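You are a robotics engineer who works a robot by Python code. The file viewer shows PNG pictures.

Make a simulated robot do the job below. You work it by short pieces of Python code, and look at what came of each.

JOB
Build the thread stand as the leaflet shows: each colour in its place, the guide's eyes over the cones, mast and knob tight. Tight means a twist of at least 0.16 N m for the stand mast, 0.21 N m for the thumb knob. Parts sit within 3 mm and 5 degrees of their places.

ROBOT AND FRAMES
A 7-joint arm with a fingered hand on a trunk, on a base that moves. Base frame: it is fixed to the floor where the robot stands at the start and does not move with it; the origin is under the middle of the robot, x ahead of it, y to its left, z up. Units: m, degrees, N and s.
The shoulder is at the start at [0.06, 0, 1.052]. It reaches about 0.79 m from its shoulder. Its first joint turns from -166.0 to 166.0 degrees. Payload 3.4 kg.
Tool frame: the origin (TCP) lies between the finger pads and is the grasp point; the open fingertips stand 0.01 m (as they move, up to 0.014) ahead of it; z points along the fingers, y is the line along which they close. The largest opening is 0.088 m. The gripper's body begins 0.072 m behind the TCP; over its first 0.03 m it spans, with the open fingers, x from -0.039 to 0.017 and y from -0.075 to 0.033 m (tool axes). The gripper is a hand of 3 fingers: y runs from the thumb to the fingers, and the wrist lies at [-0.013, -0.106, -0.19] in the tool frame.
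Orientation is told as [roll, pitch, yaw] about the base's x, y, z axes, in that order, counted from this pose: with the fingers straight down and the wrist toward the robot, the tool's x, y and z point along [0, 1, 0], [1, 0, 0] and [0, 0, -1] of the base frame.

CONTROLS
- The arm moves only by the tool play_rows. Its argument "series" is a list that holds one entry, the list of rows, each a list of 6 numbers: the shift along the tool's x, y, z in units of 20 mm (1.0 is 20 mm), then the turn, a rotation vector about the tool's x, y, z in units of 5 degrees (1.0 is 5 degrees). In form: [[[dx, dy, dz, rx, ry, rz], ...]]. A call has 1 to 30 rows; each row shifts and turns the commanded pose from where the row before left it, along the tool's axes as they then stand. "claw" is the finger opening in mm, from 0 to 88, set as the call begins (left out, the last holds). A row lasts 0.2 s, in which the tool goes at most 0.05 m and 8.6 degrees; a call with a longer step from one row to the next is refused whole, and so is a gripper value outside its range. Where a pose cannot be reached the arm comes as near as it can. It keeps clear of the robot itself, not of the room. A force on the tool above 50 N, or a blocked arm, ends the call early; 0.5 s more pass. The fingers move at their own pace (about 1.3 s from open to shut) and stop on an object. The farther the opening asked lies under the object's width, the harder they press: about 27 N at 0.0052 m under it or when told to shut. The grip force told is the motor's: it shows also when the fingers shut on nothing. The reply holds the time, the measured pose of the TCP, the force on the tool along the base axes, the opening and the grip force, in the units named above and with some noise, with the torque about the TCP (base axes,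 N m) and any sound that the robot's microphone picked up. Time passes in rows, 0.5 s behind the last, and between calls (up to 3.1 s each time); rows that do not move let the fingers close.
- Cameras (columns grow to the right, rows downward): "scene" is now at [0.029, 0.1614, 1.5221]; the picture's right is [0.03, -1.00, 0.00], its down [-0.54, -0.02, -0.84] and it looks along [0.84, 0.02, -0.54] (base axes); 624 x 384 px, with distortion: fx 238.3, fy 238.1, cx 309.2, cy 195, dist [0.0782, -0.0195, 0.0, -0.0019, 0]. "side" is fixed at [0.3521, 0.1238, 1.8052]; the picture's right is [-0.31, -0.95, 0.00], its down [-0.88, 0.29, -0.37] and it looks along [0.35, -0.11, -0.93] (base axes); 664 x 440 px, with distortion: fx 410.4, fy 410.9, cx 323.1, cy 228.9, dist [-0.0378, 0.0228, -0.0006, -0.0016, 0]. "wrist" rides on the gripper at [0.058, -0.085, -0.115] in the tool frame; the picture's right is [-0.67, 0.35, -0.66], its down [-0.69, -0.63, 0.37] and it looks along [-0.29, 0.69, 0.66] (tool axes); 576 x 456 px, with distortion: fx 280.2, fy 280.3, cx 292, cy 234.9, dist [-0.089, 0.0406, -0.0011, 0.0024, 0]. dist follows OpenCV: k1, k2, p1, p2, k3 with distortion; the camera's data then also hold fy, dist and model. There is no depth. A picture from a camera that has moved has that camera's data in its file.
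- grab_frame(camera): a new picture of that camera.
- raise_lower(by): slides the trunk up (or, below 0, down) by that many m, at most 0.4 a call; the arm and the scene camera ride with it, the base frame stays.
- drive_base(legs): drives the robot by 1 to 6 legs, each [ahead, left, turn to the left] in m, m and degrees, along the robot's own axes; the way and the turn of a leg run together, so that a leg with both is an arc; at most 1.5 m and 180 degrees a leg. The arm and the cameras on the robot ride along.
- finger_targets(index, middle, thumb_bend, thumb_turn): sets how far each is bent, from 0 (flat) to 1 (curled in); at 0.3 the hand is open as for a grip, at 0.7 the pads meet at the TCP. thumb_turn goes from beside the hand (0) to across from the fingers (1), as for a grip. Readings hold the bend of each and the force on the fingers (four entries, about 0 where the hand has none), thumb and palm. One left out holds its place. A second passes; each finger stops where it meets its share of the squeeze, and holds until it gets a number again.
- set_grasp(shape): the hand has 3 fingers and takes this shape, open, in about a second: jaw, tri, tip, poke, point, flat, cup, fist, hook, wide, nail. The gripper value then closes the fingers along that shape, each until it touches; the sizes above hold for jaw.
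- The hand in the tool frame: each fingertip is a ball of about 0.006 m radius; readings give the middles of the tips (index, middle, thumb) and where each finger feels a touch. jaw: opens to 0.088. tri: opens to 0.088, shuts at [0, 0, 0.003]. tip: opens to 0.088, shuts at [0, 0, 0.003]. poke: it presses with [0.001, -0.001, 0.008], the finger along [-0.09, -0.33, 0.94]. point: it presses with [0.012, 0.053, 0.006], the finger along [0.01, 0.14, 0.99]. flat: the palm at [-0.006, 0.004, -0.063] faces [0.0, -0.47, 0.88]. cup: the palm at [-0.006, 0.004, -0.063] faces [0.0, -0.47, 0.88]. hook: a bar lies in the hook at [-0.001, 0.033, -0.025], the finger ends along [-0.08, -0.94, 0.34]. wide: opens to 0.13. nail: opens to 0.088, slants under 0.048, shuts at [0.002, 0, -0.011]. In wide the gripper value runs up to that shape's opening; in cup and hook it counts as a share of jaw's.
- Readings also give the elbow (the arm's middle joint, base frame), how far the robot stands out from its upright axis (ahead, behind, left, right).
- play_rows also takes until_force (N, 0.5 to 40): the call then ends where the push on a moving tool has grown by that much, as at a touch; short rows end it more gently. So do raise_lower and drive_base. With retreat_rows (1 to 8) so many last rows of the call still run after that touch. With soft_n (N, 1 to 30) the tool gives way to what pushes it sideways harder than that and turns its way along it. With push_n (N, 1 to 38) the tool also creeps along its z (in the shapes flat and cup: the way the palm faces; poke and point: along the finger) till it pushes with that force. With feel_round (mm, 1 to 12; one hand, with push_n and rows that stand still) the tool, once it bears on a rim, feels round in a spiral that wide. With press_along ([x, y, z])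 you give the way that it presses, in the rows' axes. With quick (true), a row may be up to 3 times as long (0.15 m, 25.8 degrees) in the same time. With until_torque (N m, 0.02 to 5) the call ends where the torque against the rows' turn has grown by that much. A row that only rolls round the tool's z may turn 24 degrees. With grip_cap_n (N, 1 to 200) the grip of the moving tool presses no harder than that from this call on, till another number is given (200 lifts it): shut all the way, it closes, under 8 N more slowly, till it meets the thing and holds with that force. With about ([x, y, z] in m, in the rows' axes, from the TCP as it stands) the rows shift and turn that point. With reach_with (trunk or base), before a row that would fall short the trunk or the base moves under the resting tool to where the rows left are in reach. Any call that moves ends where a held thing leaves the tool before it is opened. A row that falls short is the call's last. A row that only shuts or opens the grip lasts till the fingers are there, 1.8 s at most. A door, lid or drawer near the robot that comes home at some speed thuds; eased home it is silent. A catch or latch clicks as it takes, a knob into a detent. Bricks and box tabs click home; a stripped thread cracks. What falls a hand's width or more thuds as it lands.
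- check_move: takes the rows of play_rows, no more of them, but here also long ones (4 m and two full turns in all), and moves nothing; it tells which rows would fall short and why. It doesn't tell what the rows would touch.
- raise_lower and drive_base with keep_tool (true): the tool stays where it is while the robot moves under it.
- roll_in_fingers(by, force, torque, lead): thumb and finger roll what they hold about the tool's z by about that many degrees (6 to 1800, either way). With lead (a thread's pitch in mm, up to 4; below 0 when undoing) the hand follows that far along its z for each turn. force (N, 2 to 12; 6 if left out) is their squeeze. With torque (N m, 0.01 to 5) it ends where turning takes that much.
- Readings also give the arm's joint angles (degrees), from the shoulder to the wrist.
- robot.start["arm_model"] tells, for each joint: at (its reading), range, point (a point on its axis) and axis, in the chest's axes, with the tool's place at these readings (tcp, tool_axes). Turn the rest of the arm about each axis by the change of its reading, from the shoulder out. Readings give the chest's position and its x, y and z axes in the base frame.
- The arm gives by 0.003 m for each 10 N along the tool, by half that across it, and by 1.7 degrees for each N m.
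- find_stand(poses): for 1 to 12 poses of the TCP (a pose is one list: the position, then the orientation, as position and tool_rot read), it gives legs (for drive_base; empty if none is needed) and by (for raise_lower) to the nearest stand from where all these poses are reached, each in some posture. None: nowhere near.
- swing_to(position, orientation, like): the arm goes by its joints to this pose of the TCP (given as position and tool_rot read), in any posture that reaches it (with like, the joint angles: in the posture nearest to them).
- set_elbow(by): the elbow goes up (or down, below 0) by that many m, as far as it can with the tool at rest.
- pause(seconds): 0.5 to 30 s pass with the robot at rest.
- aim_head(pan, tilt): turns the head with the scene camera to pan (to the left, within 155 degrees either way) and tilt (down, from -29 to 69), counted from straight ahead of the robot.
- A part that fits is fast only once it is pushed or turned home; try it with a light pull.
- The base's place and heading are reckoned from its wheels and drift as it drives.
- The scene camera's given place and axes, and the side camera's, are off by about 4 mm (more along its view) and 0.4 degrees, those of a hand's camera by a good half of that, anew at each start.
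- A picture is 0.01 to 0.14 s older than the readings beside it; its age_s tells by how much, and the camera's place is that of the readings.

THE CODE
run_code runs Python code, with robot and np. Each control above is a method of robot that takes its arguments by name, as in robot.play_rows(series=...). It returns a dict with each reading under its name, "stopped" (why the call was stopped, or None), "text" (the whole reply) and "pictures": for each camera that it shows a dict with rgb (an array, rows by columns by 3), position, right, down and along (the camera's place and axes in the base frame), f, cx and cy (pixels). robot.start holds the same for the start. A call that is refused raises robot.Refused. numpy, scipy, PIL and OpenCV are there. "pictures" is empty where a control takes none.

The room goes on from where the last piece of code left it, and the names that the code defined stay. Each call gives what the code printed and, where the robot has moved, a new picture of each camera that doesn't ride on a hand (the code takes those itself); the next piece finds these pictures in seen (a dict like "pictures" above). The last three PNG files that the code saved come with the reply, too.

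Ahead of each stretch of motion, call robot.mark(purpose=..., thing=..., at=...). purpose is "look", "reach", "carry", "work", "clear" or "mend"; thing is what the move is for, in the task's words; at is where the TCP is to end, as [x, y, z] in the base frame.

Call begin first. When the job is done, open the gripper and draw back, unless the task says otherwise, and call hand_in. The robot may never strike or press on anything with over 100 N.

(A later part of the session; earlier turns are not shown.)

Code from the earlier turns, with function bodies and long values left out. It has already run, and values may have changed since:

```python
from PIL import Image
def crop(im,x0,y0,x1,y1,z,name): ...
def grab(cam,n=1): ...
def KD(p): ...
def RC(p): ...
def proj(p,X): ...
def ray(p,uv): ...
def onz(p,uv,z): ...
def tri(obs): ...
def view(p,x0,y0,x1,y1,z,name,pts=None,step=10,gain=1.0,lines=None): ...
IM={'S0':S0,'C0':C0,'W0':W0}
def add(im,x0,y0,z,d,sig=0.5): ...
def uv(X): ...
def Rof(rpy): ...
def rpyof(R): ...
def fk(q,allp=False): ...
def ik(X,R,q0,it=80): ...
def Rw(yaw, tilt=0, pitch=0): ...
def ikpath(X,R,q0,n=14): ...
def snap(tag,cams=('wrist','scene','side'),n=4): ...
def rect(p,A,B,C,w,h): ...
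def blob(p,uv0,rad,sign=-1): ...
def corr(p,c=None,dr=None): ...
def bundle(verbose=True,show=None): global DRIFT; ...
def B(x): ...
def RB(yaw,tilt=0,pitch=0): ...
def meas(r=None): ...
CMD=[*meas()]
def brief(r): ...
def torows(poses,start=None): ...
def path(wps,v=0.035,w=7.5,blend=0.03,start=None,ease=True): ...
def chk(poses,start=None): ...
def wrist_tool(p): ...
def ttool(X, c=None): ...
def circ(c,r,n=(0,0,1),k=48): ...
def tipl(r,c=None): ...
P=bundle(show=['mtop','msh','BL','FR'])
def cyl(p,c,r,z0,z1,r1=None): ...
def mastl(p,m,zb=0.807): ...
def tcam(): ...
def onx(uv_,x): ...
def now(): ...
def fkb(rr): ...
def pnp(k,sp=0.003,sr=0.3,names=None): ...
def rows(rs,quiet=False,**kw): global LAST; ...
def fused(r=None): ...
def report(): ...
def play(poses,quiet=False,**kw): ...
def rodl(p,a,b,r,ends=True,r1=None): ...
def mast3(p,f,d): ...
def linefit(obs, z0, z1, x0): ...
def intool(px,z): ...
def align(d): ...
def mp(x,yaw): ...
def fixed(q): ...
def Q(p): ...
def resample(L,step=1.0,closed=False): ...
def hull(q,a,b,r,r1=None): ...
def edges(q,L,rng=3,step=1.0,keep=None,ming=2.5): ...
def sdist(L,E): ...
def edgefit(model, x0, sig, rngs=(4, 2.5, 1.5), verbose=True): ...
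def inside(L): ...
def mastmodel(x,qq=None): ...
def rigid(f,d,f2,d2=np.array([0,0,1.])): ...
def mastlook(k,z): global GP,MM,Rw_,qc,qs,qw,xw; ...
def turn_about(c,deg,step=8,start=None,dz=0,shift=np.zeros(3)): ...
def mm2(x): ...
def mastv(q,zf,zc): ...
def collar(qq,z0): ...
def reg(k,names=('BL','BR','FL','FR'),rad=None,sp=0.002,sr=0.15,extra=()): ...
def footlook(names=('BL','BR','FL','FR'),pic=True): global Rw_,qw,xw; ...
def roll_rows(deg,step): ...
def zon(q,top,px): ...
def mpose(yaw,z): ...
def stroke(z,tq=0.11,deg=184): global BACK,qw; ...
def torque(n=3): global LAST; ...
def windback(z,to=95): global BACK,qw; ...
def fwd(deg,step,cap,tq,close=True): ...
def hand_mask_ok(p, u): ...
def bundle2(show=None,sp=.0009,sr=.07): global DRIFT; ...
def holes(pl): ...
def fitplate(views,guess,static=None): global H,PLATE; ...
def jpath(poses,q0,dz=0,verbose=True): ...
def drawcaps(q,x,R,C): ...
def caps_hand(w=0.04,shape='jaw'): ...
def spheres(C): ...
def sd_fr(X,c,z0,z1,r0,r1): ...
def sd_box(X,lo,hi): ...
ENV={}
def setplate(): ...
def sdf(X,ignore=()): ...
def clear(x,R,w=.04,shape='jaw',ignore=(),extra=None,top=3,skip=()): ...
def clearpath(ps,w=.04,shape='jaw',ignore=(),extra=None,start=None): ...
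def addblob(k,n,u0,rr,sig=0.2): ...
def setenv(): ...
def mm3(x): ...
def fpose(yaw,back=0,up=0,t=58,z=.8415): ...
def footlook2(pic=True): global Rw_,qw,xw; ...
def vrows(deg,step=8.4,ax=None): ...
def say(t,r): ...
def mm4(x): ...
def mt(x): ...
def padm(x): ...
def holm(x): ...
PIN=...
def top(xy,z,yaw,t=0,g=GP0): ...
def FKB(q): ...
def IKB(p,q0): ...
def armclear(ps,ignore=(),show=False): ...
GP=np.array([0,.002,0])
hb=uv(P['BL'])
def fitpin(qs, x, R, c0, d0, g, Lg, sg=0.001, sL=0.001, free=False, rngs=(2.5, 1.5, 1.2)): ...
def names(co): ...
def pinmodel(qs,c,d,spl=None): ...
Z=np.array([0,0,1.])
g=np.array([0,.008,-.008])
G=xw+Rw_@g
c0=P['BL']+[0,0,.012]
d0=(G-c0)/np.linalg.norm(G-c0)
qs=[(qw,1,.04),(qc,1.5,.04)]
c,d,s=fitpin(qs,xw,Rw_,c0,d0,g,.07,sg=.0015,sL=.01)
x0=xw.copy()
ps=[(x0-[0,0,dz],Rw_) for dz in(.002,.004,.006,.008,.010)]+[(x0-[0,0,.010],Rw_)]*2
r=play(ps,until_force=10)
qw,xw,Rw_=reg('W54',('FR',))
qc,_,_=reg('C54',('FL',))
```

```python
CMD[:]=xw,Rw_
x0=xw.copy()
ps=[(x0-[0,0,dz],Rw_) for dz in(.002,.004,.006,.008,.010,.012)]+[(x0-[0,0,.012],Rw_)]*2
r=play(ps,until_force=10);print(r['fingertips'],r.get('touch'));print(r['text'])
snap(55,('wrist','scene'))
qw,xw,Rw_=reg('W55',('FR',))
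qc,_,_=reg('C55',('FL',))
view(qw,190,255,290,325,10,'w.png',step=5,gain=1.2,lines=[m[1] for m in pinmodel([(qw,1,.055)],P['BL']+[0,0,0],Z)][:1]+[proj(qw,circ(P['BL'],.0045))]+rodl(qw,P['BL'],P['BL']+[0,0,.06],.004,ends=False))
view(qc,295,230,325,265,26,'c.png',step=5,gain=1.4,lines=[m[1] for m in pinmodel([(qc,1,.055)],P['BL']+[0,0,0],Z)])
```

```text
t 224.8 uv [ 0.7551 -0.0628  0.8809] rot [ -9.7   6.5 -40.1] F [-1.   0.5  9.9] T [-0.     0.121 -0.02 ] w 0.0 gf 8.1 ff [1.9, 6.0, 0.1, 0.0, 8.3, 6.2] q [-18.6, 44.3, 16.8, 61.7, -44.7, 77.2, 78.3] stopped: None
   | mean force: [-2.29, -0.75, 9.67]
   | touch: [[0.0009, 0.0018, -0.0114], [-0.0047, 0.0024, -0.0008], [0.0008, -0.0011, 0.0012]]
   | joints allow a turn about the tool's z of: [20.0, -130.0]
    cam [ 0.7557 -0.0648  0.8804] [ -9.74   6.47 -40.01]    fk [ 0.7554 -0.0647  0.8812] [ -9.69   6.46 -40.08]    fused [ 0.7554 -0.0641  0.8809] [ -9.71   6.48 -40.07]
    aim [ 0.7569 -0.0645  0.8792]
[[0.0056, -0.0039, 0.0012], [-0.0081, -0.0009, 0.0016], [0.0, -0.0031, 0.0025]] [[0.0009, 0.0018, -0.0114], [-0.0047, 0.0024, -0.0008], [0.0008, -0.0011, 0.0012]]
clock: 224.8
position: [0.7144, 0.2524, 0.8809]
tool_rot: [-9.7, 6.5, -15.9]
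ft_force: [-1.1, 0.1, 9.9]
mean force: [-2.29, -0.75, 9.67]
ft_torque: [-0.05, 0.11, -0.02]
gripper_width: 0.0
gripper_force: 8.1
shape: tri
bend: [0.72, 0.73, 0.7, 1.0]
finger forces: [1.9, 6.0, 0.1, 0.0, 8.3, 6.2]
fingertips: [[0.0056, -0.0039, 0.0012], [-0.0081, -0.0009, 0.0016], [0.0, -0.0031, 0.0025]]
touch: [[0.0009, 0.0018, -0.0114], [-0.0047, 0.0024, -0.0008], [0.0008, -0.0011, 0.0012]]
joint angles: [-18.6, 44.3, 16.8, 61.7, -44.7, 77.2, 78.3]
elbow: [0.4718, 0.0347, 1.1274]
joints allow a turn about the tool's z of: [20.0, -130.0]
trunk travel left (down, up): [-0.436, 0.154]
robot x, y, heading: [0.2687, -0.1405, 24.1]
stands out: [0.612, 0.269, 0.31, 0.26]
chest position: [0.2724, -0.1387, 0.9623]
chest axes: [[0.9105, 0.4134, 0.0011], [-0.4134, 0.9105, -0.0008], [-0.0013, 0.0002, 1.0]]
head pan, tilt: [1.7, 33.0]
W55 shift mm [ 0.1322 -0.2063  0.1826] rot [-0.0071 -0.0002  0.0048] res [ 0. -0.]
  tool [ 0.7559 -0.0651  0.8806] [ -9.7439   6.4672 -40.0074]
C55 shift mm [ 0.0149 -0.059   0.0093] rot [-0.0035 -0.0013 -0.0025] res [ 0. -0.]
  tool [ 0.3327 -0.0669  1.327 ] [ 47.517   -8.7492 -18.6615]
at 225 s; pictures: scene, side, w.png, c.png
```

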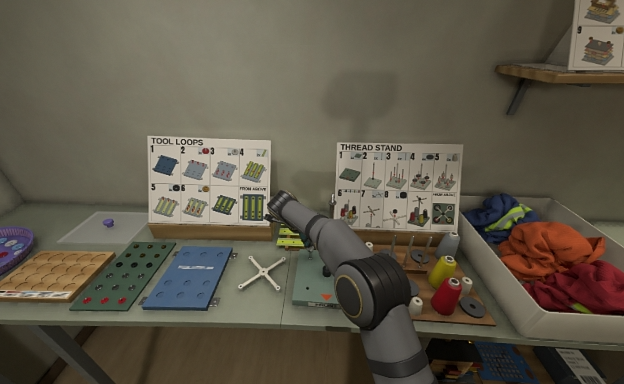

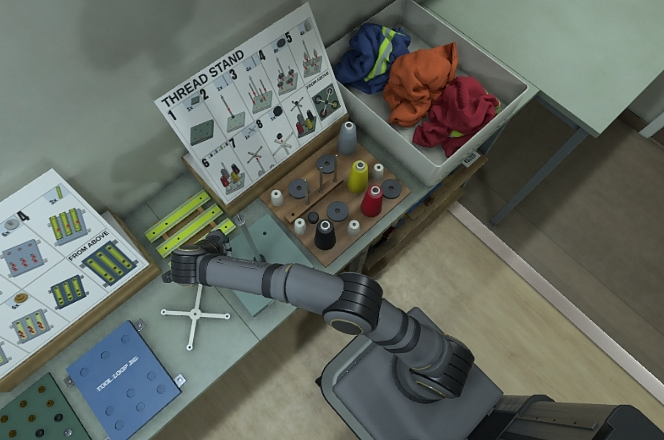

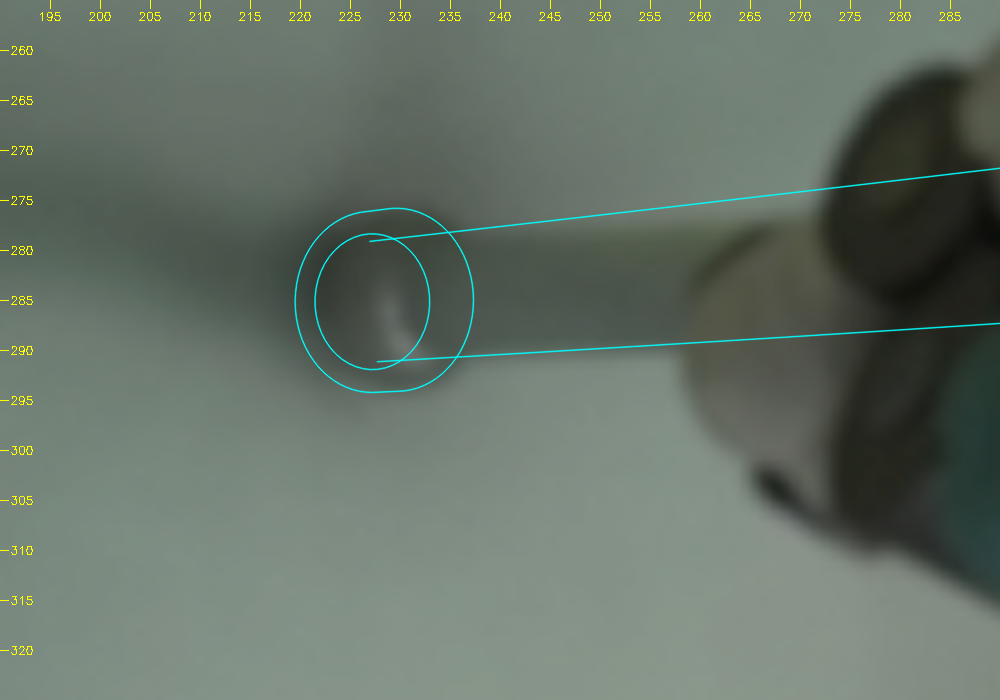

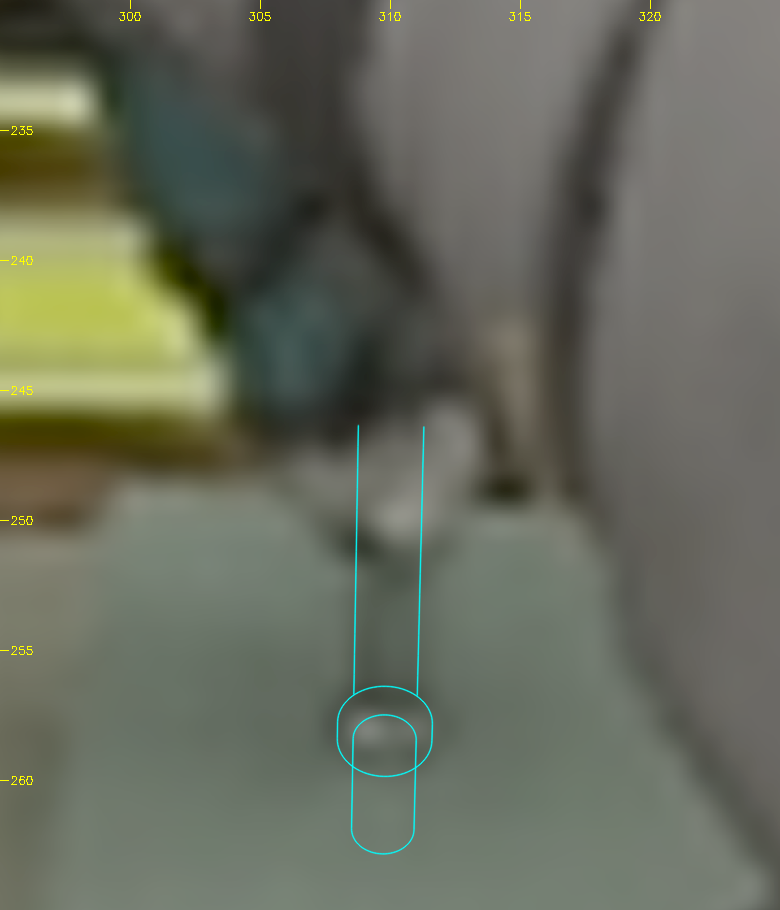

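```python
def stretch(p,x0,y0,x1,y1):
    im=p['rgb'].astype(float);c=im[int(y0):int(y1),int(x0):int(x1)];lo,hi=np.percentile(c,.5),np.percentile(c,99.5)
    q=dict(p);q['rgb']=np.clip((im-lo)/(hi-lo)*255,0,255).astype(np.uint8);return q
a=view(stretch(qw,210,268,250,302),205,265,255,305,14,None,step=5)
b=view(stretch(qw,210,268,250,302),205,265,255,305,14,None,step=5,lines=[m[1] for m in pinmodel([(qw,1,.055)],P['BL']+[0,0,0],Z)][:1]+[proj(qw,circ(P['BL'],.006))])
q54=reg('W54',('FR',))[0]
c_=view(stretch(q54,207,268,247,302),202,265,252,305,14,None,step=5)
d_=view(stretch(q54,207,268,247,302),202,265,252,305,14,None,step=5,lines=[m[1] for m in pinmodel([(q54,1,.055)],P['BL']+B([.0005,0,.007]),Z)][:1]+[proj(q54,circ(P['BL'],.0045))])
Image.fromarray(np.vstack([np.hstack([a,b]),np.hstack([c_,d_])])).save('w.png')
view(qw,0,0,576,456,2,'w2.png',step=50,gain=1.3,pts=proj(qw,[P[n] for n in('FR','BR','hB','dC','black','gB')]))
```

```text
W54 shift mm [ 0.5492 -0.2118 -0.0745] rot [-0.0021 -0.0101  0.0136] res [ 0. -0.]
  tool [ 0.7569 -0.0645  0.8912] [ -9.6708   6.4603 -40.0488]
at 225 s; pictures: w.png, w2.png
```

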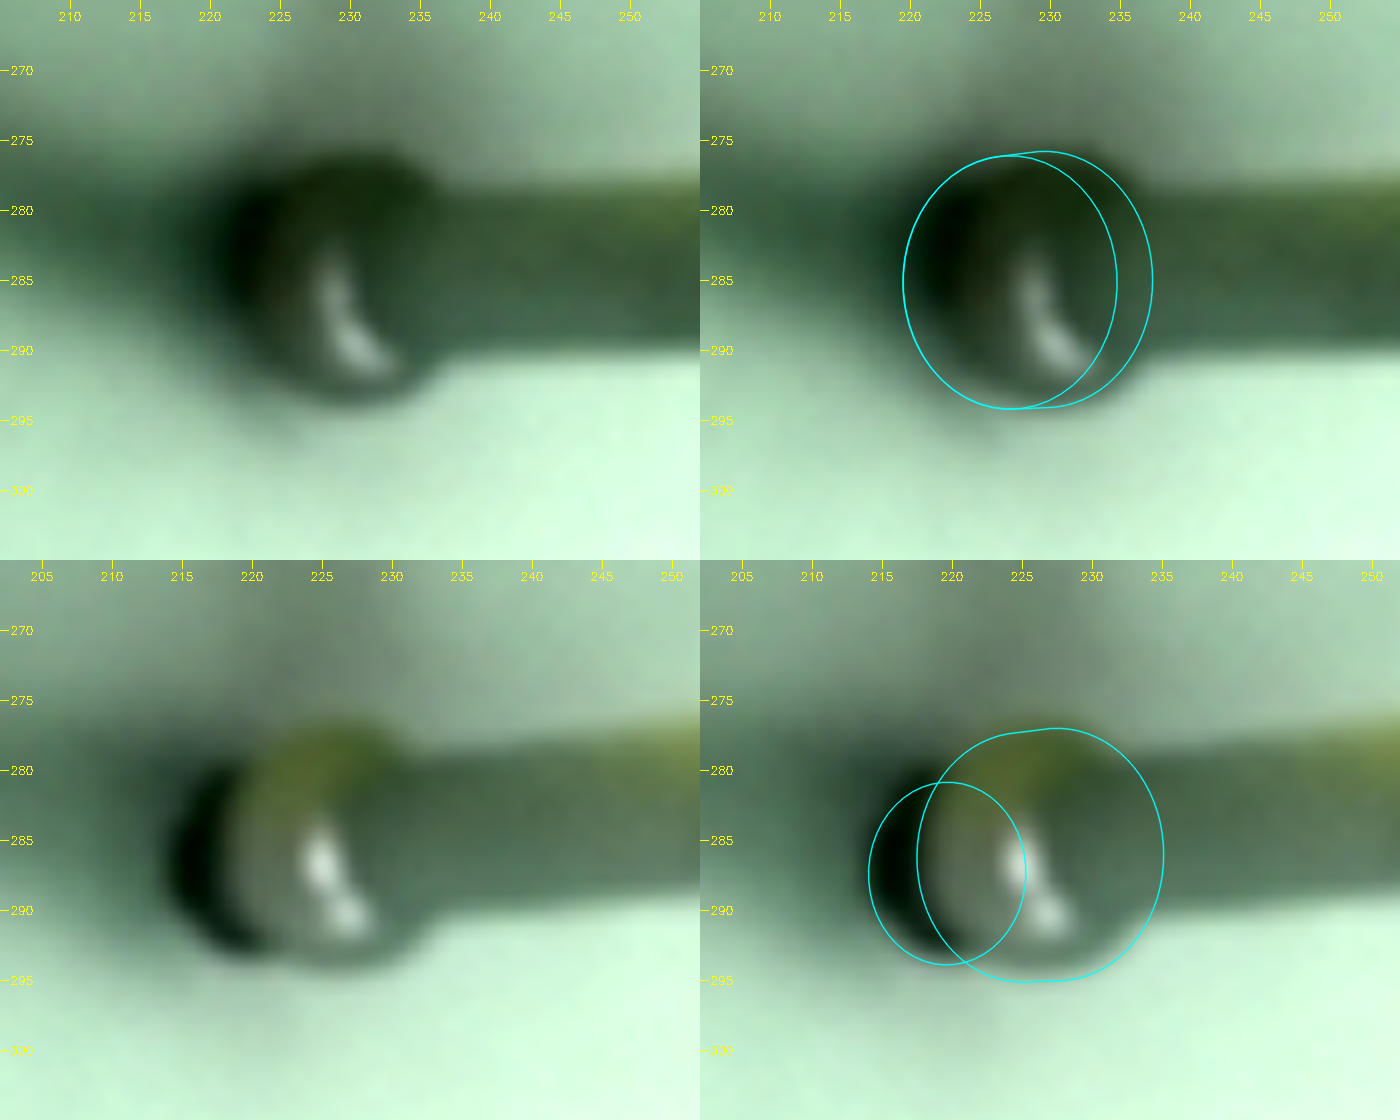

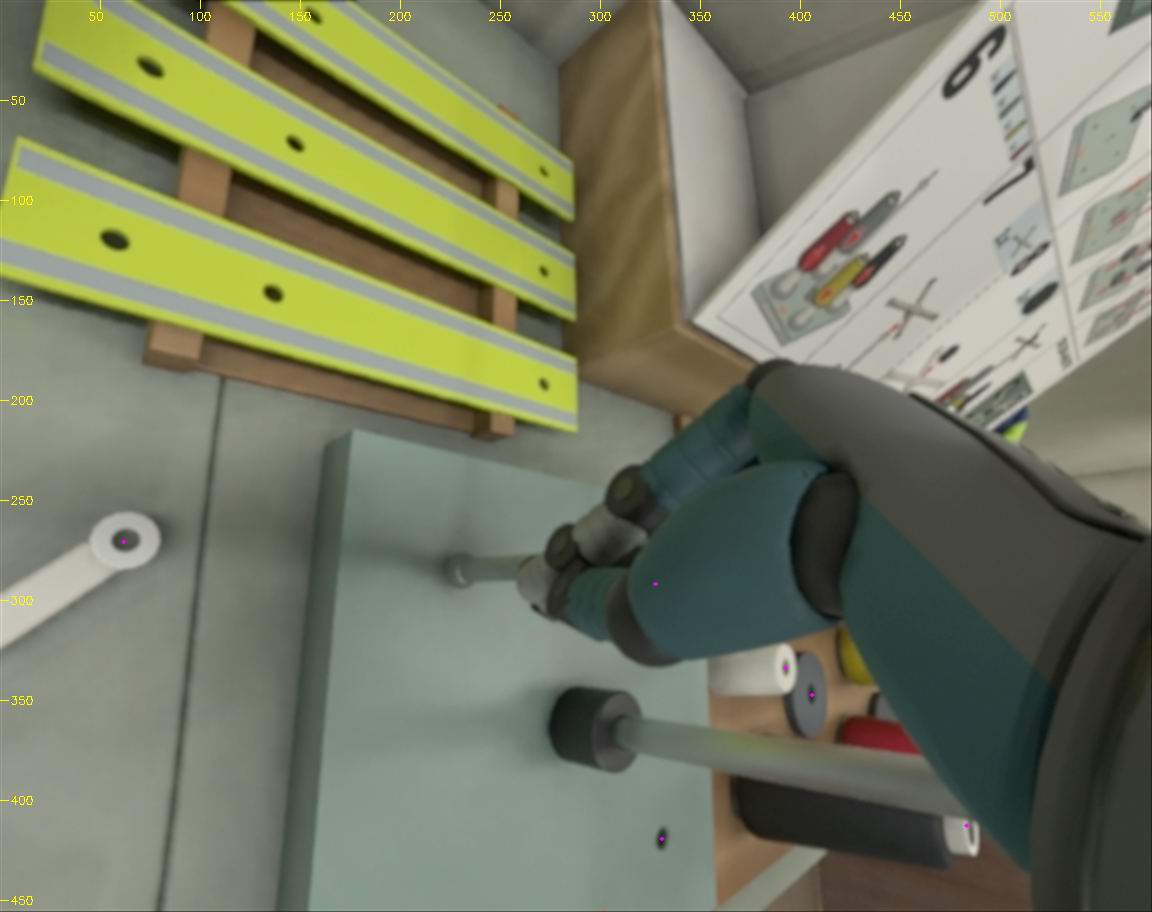

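```python
CMD[:]=xw,Rw_
x0=xw+B([.001,0,0])
ps=[(x0-[0,0,dz],Rw_) for dz in(.0015,.003,.0045,.006,.007)]+[(x0-[0,0,.007],Rw_)]*2
r=play(ps,until_force=12);print(r['fingertips'],r.get('touch'));print([l for l in r['text'].split('\n') if 'sound' in l or 'heard' in l])
snap(56,('wrist','scene'))
qw,xw,Rw_=reg('W56',('FR',))
def seatview(qw,n,name='w.png',h=0):
    u=proj(qw,P[n])[0];S=stretch(qw,u[0]-17,u[1]-17,u[0]+22,u[1]+17)
    a=view(S,u[0]-22,u[1]-20,u[0]+28,u[1]+20,14,None,step=5)
    b=view(S,u[0]-22,u[1]-20,u[0]+28,u[1]+20,14,None,step=5,lines=[hull(qw,P[n]+[0,0,h],P[n]+[0,0,h+.003],.006)]+rodl(qw,P[n]+[0,0,.008],P[n]+[0,0,.06],.004,ends=False))
    Image.fromarray(np.hstack([a,b])).save(name)
seatview(qw,'BL')
```

```text
t 226.4 uv [ 0.7561 -0.0638  0.8772] rot [ -9.9   6.4 -40.1] F [-2.   1.6 15.9] T [-0.12   0.295 -0.01 ] w 0.0 gf 8.0 ff [1.6, 7.6, 0.0, 0.0, 9.6, 11.7] q [-18.7, 45.0, 16.6, 61.3, -44.7, 77.1, 78.3] stopped: None
   | mean force: [-2.54, -0.61, 17.12]
   | touch: [[0.0007, 0.0022, -0.0111], [-0.0051, 0.0026, -0.0018], [-0.0016, -0.0007, 0.0012]]
   | joints allow a turn about the tool's z of: [20.0, -130.0]
   | heard: snap
    cam [ 0.7562 -0.0642  0.8762] [-10.     6.57 -40.04]    fk [ 0.7559 -0.065   0.8774] [ -9.88   6.55 -40.17]    fused [ 0.7561 -0.0643  0.8769] [ -9.93   6.5  -40.11]
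    aim [ 0.7569 -0.0651  0.8736]
[[0.0056, -0.0039, 0.0012], [-0.0089, -0.0019, 0.0009], [-0.0005, -0.0026, 0.0017]] [[0.0007, 0.0022, -0.0111], [-0.0051, 0.0026, -0.0018], [-0.0016, -0.0007, 0.0012]]
['heard: snap']
W56 shift mm [ 0.1992 -0.312   0.2847] rot [-0.0107 -0.0002  0.0073] res [ 0. -0.]
  tool [ 0.7564 -0.0646  0.8765] [-10.0122   6.5607 -40.0303]
at 226 s; pictures: scene, side, w.png
```

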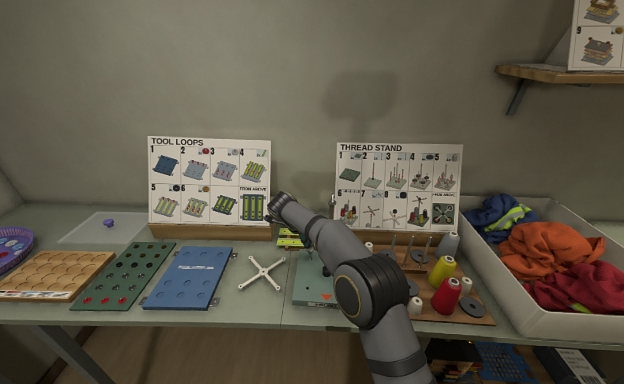

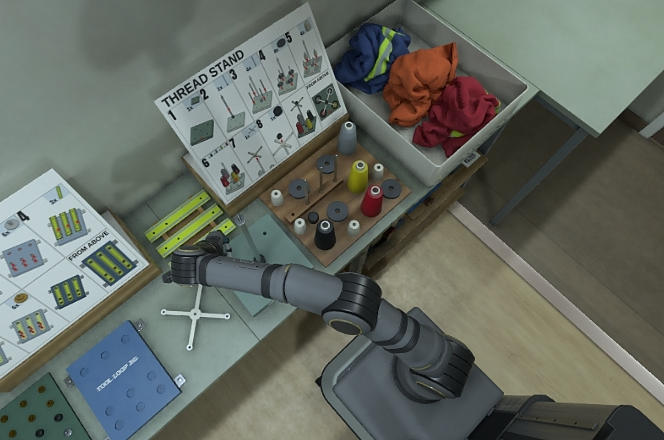

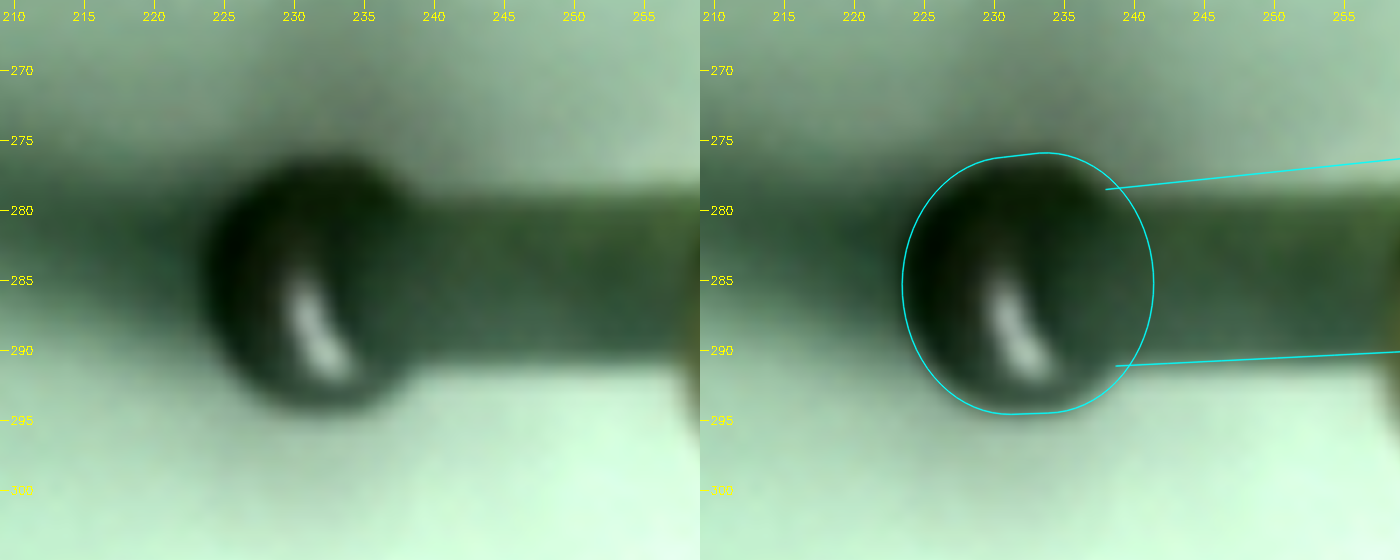

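```python
CMD[:]=xw,Rw_
x0=xw.copy()
ps=[(x0+[0,0,dz],Rw_) for dz in(.003,.005,.0065)]+[(x0+[0,0,.0065],Rw_)]*2
r=play(ps);print(r['fingertips'],r.get('touch'))
snap(57,('wrist',))
qw,xw,Rw_=reg('W57',('FR',))
seatview(qw,'BL')
```

```text
t 227.5 uv [ 0.7551 -0.0634  0.8789] rot [-10.1   6.8 -40.2] F [-4.2 -0.5  5.2] T [-0.067  0.217 -0.03 ] w 0.0 gf 8.0 ff [1.3, 7.9, 0.1, 0.1, 8.4, 5.7] q [-18.8, 45.1, 16.6, 60.9, -44.5, 77.5, 78.0] stopped: None
   | mean force: [-3.01, -2.19, 5.84]
   | touch: [[0.0011, 0.0018, -0.0113], [-0.0052, 0.0036, -0.0012], [-0.0011, -0.0006, 0.0014]]
   | joints allow a turn about the tool's z of: [20.0, -130.0]
    cam [ 0.7562 -0.0631  0.8773] [-10.12   6.75 -40.15]    fk [ 0.7561 -0.0643  0.8776] [-10.07   6.77 -40.18]    fused [ 0.7558 -0.0636  0.8779] [-10.09   6.77 -40.18]
    aim [ 0.7564 -0.0646  0.883 ]
[[0.0056, -0.0039, 0.0012], [-0.0089, -0.0019, 0.0009], [-0.0005, -0.0026, 0.0017]] [[0.0011, 0.0018, -0.0113], [-0.0052, 0.0036, -0.0012], [-0.0011, -0.0006, 0.0014]]
W57 shift mm [ 0.6756 -0.7462  0.5421] rot [-0.023  -0.0049  0.0218] res [ 0. -0.]
  tool [ 0.7569 -0.0639  0.8779] [-10.1312   6.7302 -40.1291]
at 228 s; pictures: scene, side, w.png
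```

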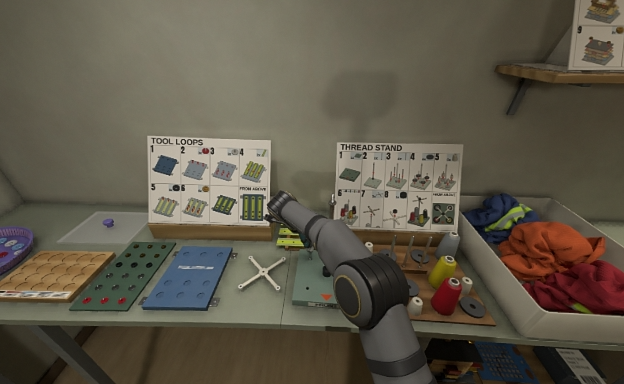

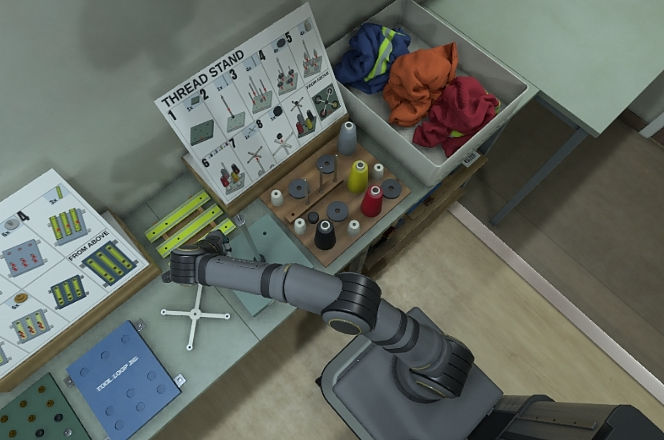

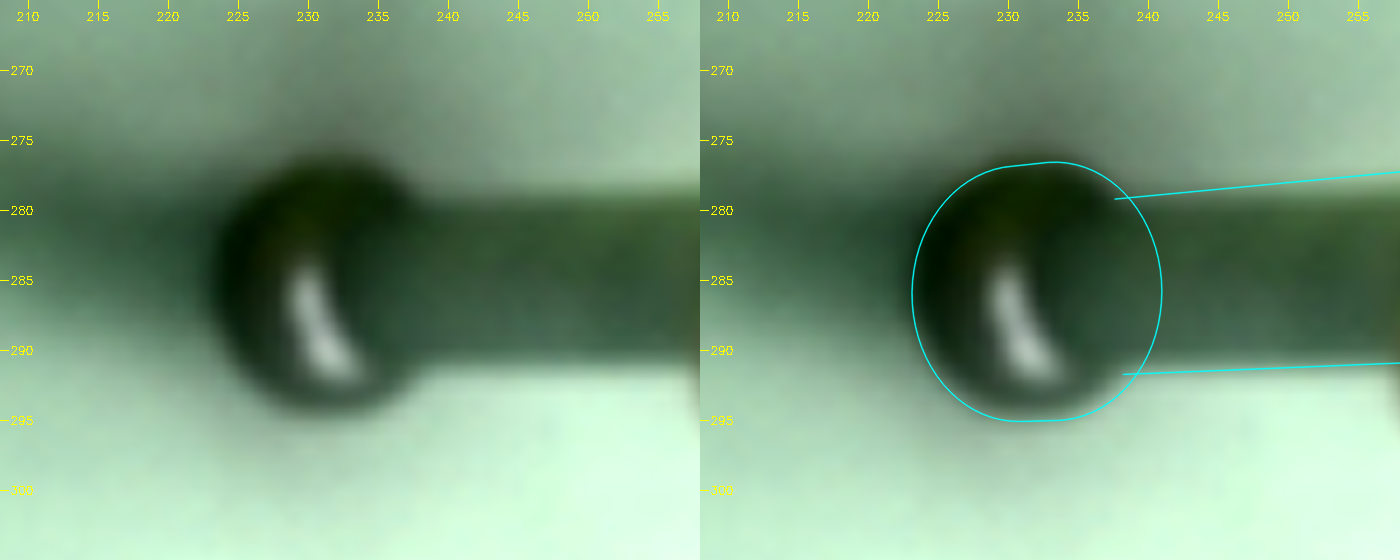

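```python
x0=CMD[0].copy();R0_=CMD[1]
ps=[(x0+[0,0,dz],R0_) for dz in(.003,.0055)]+[(x0+[0,0,.0055],R0_)]*2
r=play(ps);print(r['fingertips'],r.get('touch'))
snap(58,('wrist',))
qw,xw,Rw_=reg('W58',('FR',))
seatview(qw,'BL')
```

```text
t 228.4 uv [ 0.7563 -0.0631  0.8795] rot [-10.2   6.9 -40.2] F [-2.7 -0.9 -2.8] T [-0.014  0.237  0.   ] w 0.0 gf 8.0 ff [1.5, 6.7, 0.0, 0.1, 7.8, 2.8] q [-18.8, 45.0, 16.6, 60.6, -44.3, 77.8, 77.7] stopped: None
   | mean force: [-2.57, -1.15, -1.97]
   | touch: [[0.0012, 0.0015, -0.0107], [-0.0052, 0.0023, -0.0008], [-0.0009, -0.0017, 0.0005]]
   | joints allow a turn about the tool's z of: [20.0, -130.0]
    cam [ 0.7564 -0.0631  0.8793] [-10.15   6.84 -40.05]    fk [ 0.7571 -0.0643  0.8798] [-10.1    6.91 -40.19]    fused [ 0.7566 -0.0635  0.8795] [-10.15   6.88 -40.15]
    aim [ 0.7558 -0.0636  0.8834]
[[0.0056, -0.0039, 0.0012], [-0.0094, -0.0011, 0.002], [-0.0005, -0.0026, 0.0017]] [[0.0012, 0.0015, -0.0107], [-0.0052, 0.0023, -0.0008], [-0.0009, -0.0017, 0.0005]]
W58 shift mm [ 0.6209 -0.4102  0.1312] rot [-0.0092 -0.0085  0.0172] res [ 0. -0.]
  tool [ 0.7571 -0.0636  0.8795] [-10.1521   6.8302 -40.0302]
at 228 s; pictures: scene, side, w.png
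```

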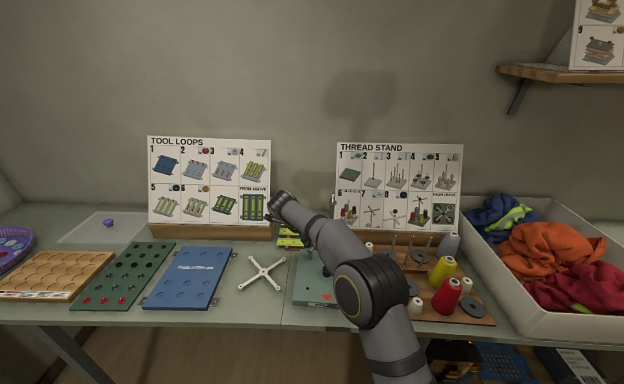

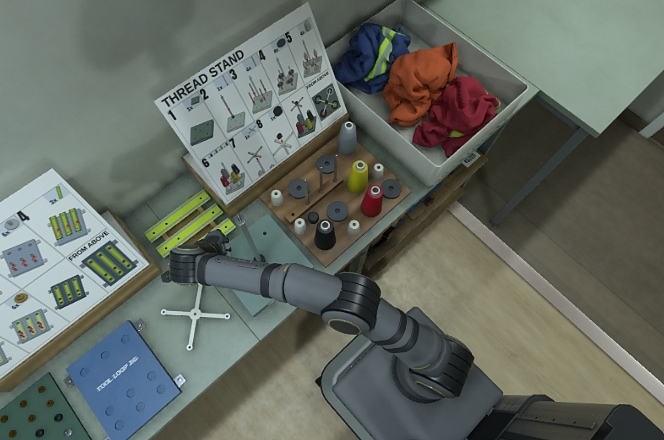

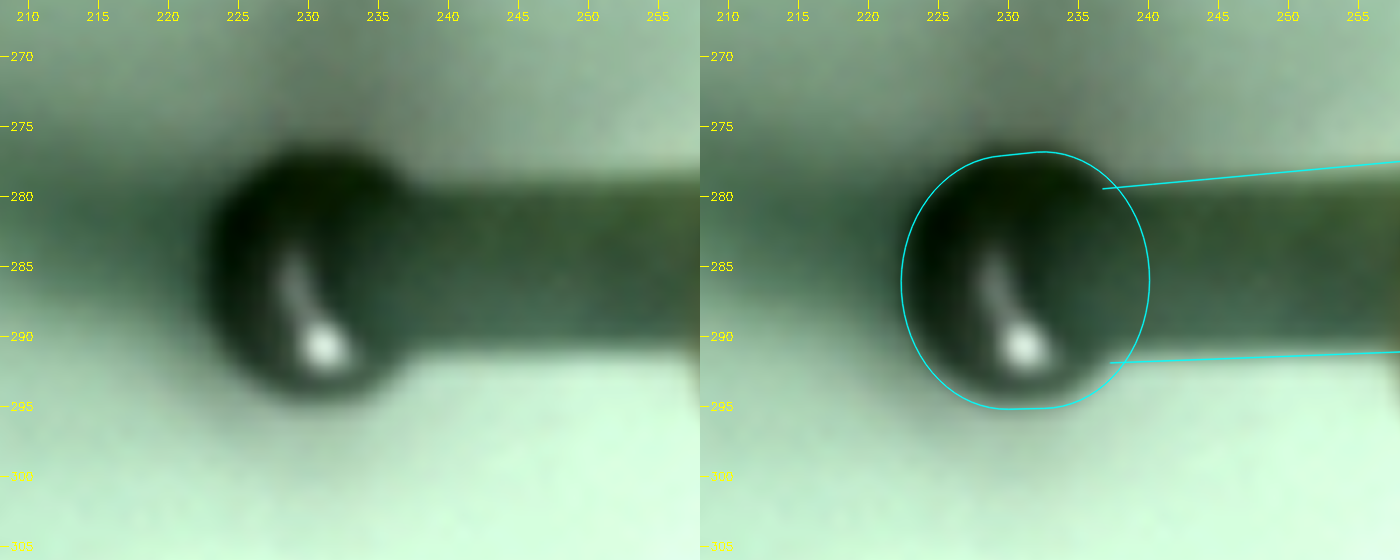

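```python
def putpin(n): ENV['pin'+n]=('fr',uv(P[n]),.825,.953,.004,.004)
putpin('BL')
x0,R0_=CMD
wps=[(x0+[0,0,.085],R0_),top(hb[:2]+[.012,0],1.04,-36,g=0*GP),top([.79,-.13],1.075,-22,g=0*GP),top([.772,-.235],1.062,-8,g=0*GP),top(PIN['p2'],1.01,-5,g=0*GP),top(PIN['p2'],.98,-5,g=0*GP)]
ps=path(wps,v=.036,blend=.025)
print(len(ps));clearpath(ps,w=.036);armclear(ps)
robot.mark(purpose='clear',thing='spool pin',at=[float(a) for a in ps[-1][0]])
r=rows([[0]*6]+torows(ps),claw=36)
robot.mark(purpose='reach',thing='second spool pin',at=[float(a) for a in B([*PIN['p2'],.937])])
r=robot.set_grasp(shape='tip');LAST=r;print(r['fingertips']);CMD[:]=fused();report()
snap(59)
p=IM['W59'];q=corr(p)
L=tipl(LAST)
for n in ('p2','p3','p4'): L+=rodl(p,B([*PIN[n],.826]),B([*PIN[n],.95]),.004)
view(p,80,180,400,420,3.5,'w.png',pts=proj(q,[P[n] for n in('hA','hB','dA','dB','dC')]),step=20,gain=1.3,lines=L)
q=corr(IM['S59'])
view(IM['S59'],190,190,330,330,7,'s.png',pts=proj(q,[P[n] for n in('BL','BR','FL','FR')]+[P['BL']+[0,0,.128]]),step=20,gain=1.2)
```

```text
15
clearance [(-2.0, 'pinBL', 'palm', 0), (24.0, 'p2', 'tip', 14), (29.1, 'collar', 'thumb', 7), (30.1, 'mast', 'thumb', 7), (41.4, 'p3', 'tip', 14)]
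forearm [(158, 'mast', 14), (162, 'collar', 14), (191, 'p2', 14)] j6 39.0 85.0 end [ 12.  11.   0.  93.   6.  39. -10.] maxstep 12.0
t 233.7 uv [ 0.745  -0.3159  0.981 ] rot [ 0.  -0.7 -5. ] F [ 0.2 -0.3 -0.3] T [0.031 0.019 0.   ] w 0.0353 gf 0.1 ff [0.1, 0.1, 0.0, 0.1, 0.1, 0.1] q [34.7, 11.9, 25.6, 93.4, -2.1, 38.4, -4.8] stopped: None
   | joints allow a turn about the tool's z of: [110.0, -90.0]
    cam [ 0.7456 -0.3162  0.9806] [ 0.05 -0.63 -4.89]    fk [ 0.7454 -0.3166  0.9798] [ 0.15 -0.56 -5.05]    fused [ 0.7453 -0.3162  0.9805] [ 0.07 -0.63 -4.98]
[[0.002, 0.0501, 0.0025], [-0.0076, -0.003, -0.0351], [-0.0004, -0.049, 0.0005]]
    cam [ 0.7461 -0.3158  0.9805] [ 0.04 -0.64 -4.89]    fk [ 0.746  -0.3161  0.9798] [ 0.22 -0.57 -5.09]    fused [ 0.7458 -0.3159  0.9804] [ 0.09 -0.64 -5.  ]
at 235 s; pictures: scene, side, w.png, s.png
```

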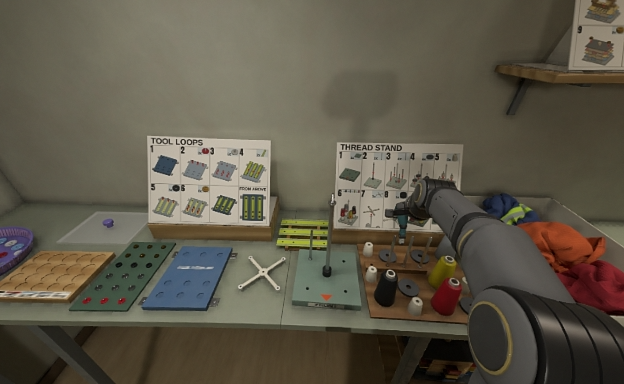

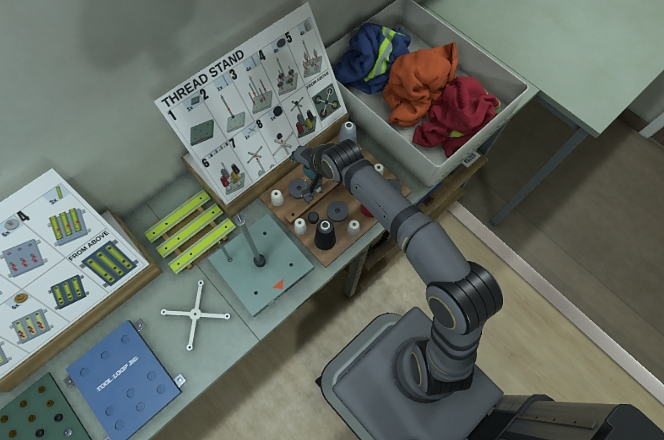

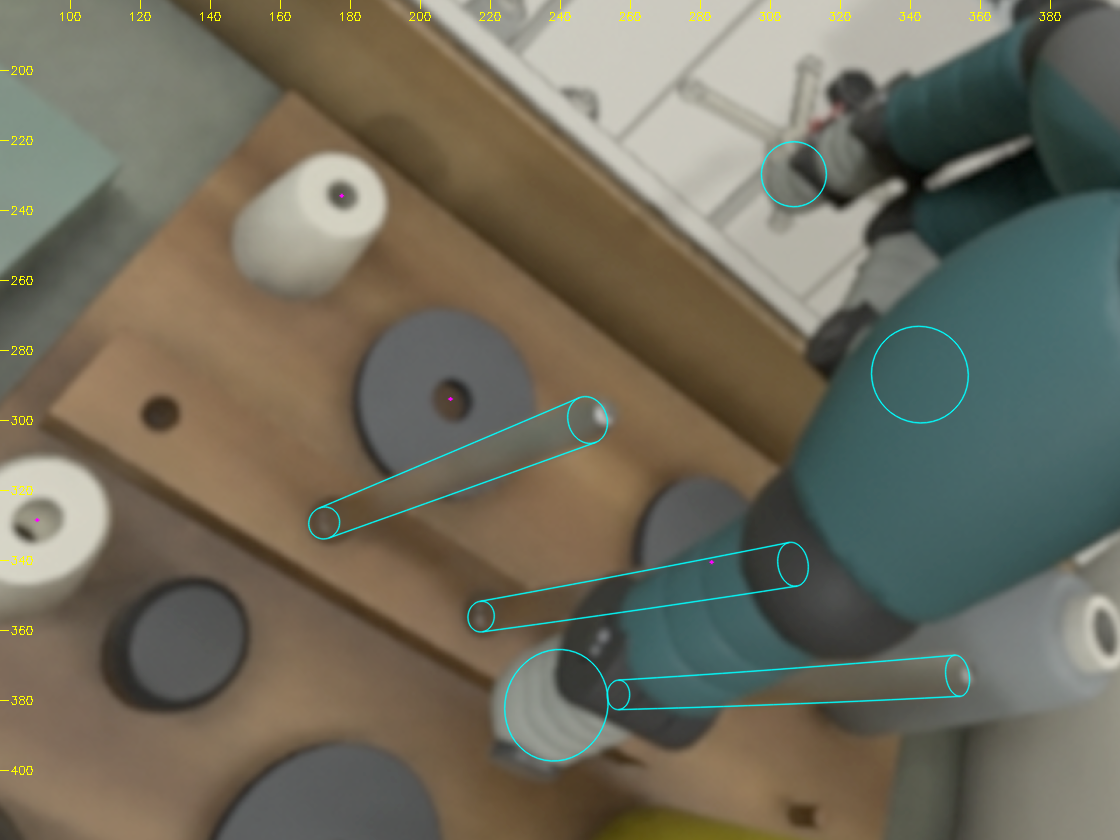

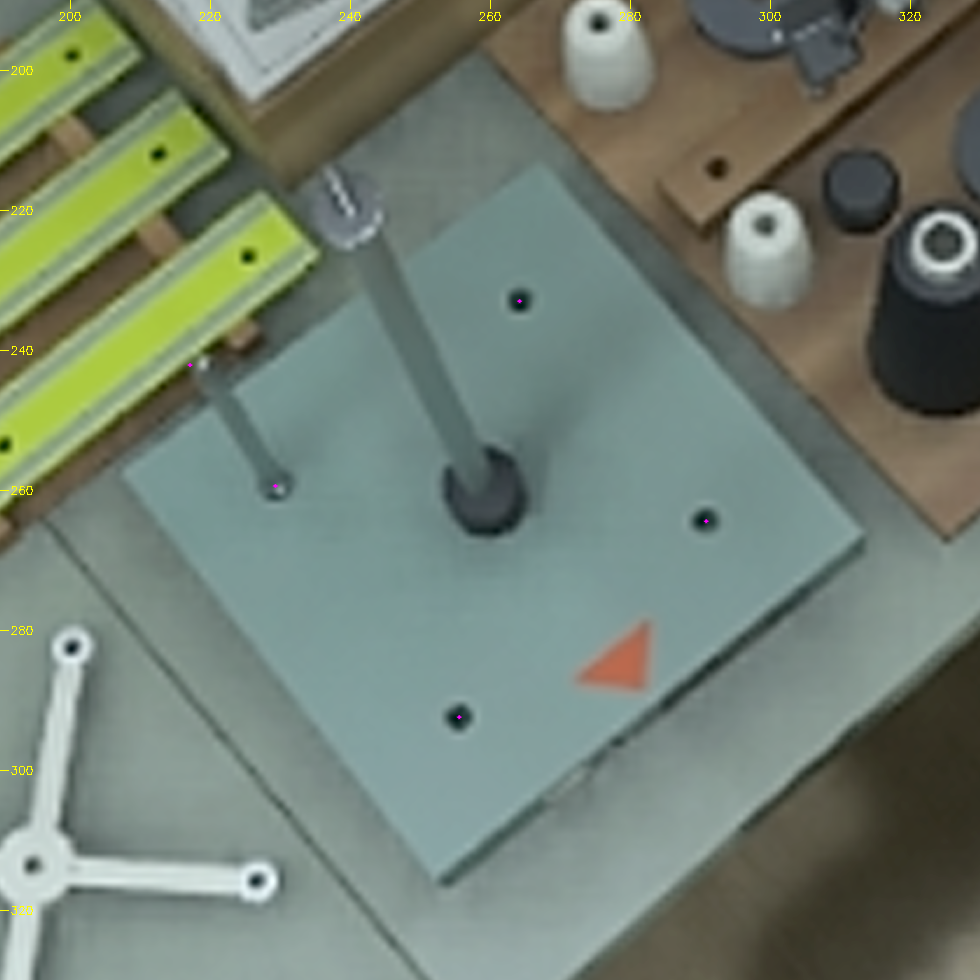

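```python
def pinlean(n,qs,z0=.012,z1=.12,show=None):
    def model(e):
        a=P[n]+B([e[0],e[1],0]);d=B([e[2],e[3],1.])
        return [(q,L,None,w) for q,w in qs for L in rodl(q,a+d*z0,a+d*z1,.004,ends=False)]
    e,E=edgefit(model,[0,0,0,0],[.0003,.0003,.05,.05],rngs=(3,2,1.5),verbose=False)
    print(n,'lean deg',np.degrees(e[2:]).round(2),'top off mm',((e[:2]+e[2:]*.128)*1000).round(1))
    if show:
        out=[]
        for q,w in qs:
            u=proj(q,P[n]+[0,0,.06])[0];h=max(20,np.abs(proj(q,P[n])[0]-u).max()*1.4)
            out.append(view(q,u[0]-h,u[1]-h,u[0]+h,u[1]+h,300/h,None,gain=1.3,lines=[m[1] for m in model(e) if m[0] is q]+[proj(q,[P[n],P[n]+[0,0,.128]])])[:590,:590])
        Image.fromarray(np.hstack(out)).save(show)
    return e
qs_,_,_=reg('S59',('BR','FL','FR'));qc,_,_=reg('C59',('BR','FL','FR'))
e=pinlean('BL',[(qs_,1),(qc,1)],show='s.png')
```

```text
S59 shift mm [-0.1489 -0.0726  0.1257] rot [ 0.0007  0.     -0.0147] res [-0.5 -0.2 -0.1 -0.4  0.6  0.6]
  tool [ 0.3976 -0.047   1.6539] [ 34.5755  24.5324 -64.7288]
C59 shift mm [-0.1047 -0.0792  0.1293] rot [ 0.0005 -0.0017 -0.0117] res [-0.  -0.1 -0.1 -0.1  0.1  0.2]
  tool [ 0.3337 -0.0675  1.3273] [ 47.5287  -8.6992 -18.6733]
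BL lean deg [ 0.06 -1.62] top off mm [ 0.1 -3.7]
at 235 s; pictures: s.png
```

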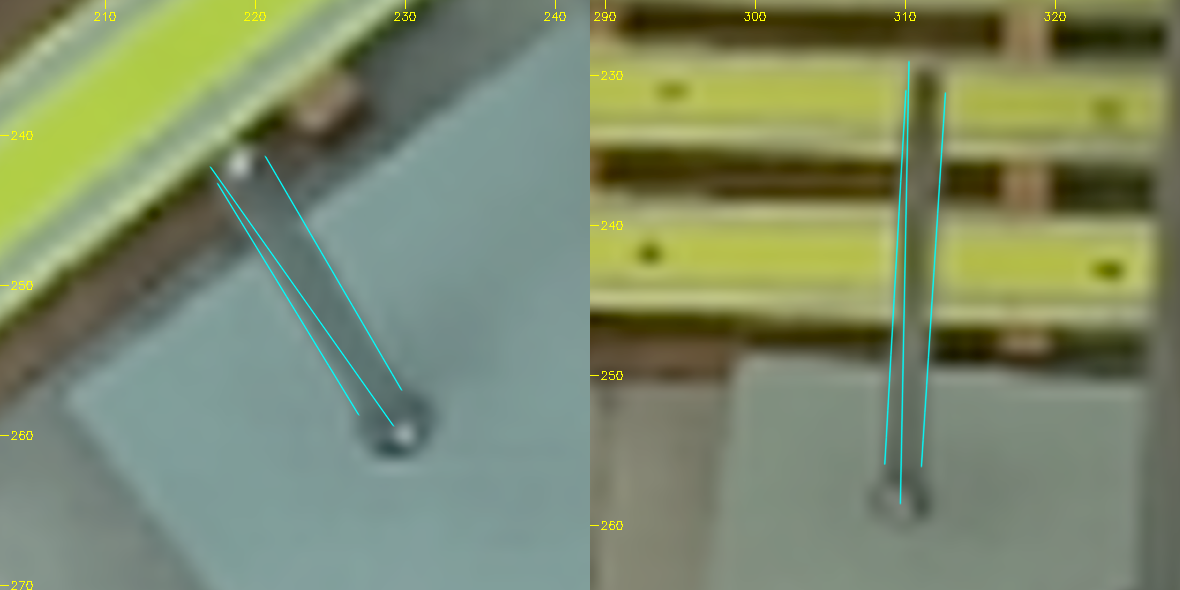

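```python
G0=np.zeros(3)
ps=path([top(PIN['p2'],.937,-5,g=G0)],v=.011)
r=play(ps+[ps[-1]],claw=17,grip_cap_n=6);print(r['fingertips'])
snap(60,('wrist','scene'))
p=IM['W60'];q=corr(p)
L=tipl(LAST)+rodl(p,B([*PIN['p2'],.826]),B([*PIN['p2'],.95]),.004)
view(p,170,230,350,370,6,'w.png',pts=proj(q,[P[n] for n in('hA','dA')]),step=10,gain=1.5,lines=L)
view(p,170,230,350,370,6,'w2.png',step=10,gain=1.5)
```

```text
t 236.7 uv [ 0.7477 -0.3128  0.9374] rot [ 0.   0.3 -5.1] F [ 0.2  0.  -1.1] T [ 0.005 -0.013  0.01 ] w 0.0183 gf 0.2 ff [0.1, 0.0, 0.1, 0.0, 0.1, 0.0] q [32.9, 14.5, 24.5, 97.8, -4.7, 32.4, -2.7] stopped: None
   | joints allow a turn about the tool's z of: [120.0, -100.0]
    cam [ 0.7467 -0.3129  0.9377] [-0.17  0.44 -4.98]    fk [ 0.7466 -0.313   0.9374] [-0.04  0.33 -5.03]    fused [ 0.747  -0.3129  0.9375] [-0.07  0.36 -5.04]
    aim [ 0.7465 -0.3138  0.937 ]
[[0.0011, 0.0116, 0.0022], [-0.0077, -0.0032, -0.0406], [0.0003, -0.0144, 0.0019]]
at 237 s; pictures: scene, side, w.png, w2.png
```

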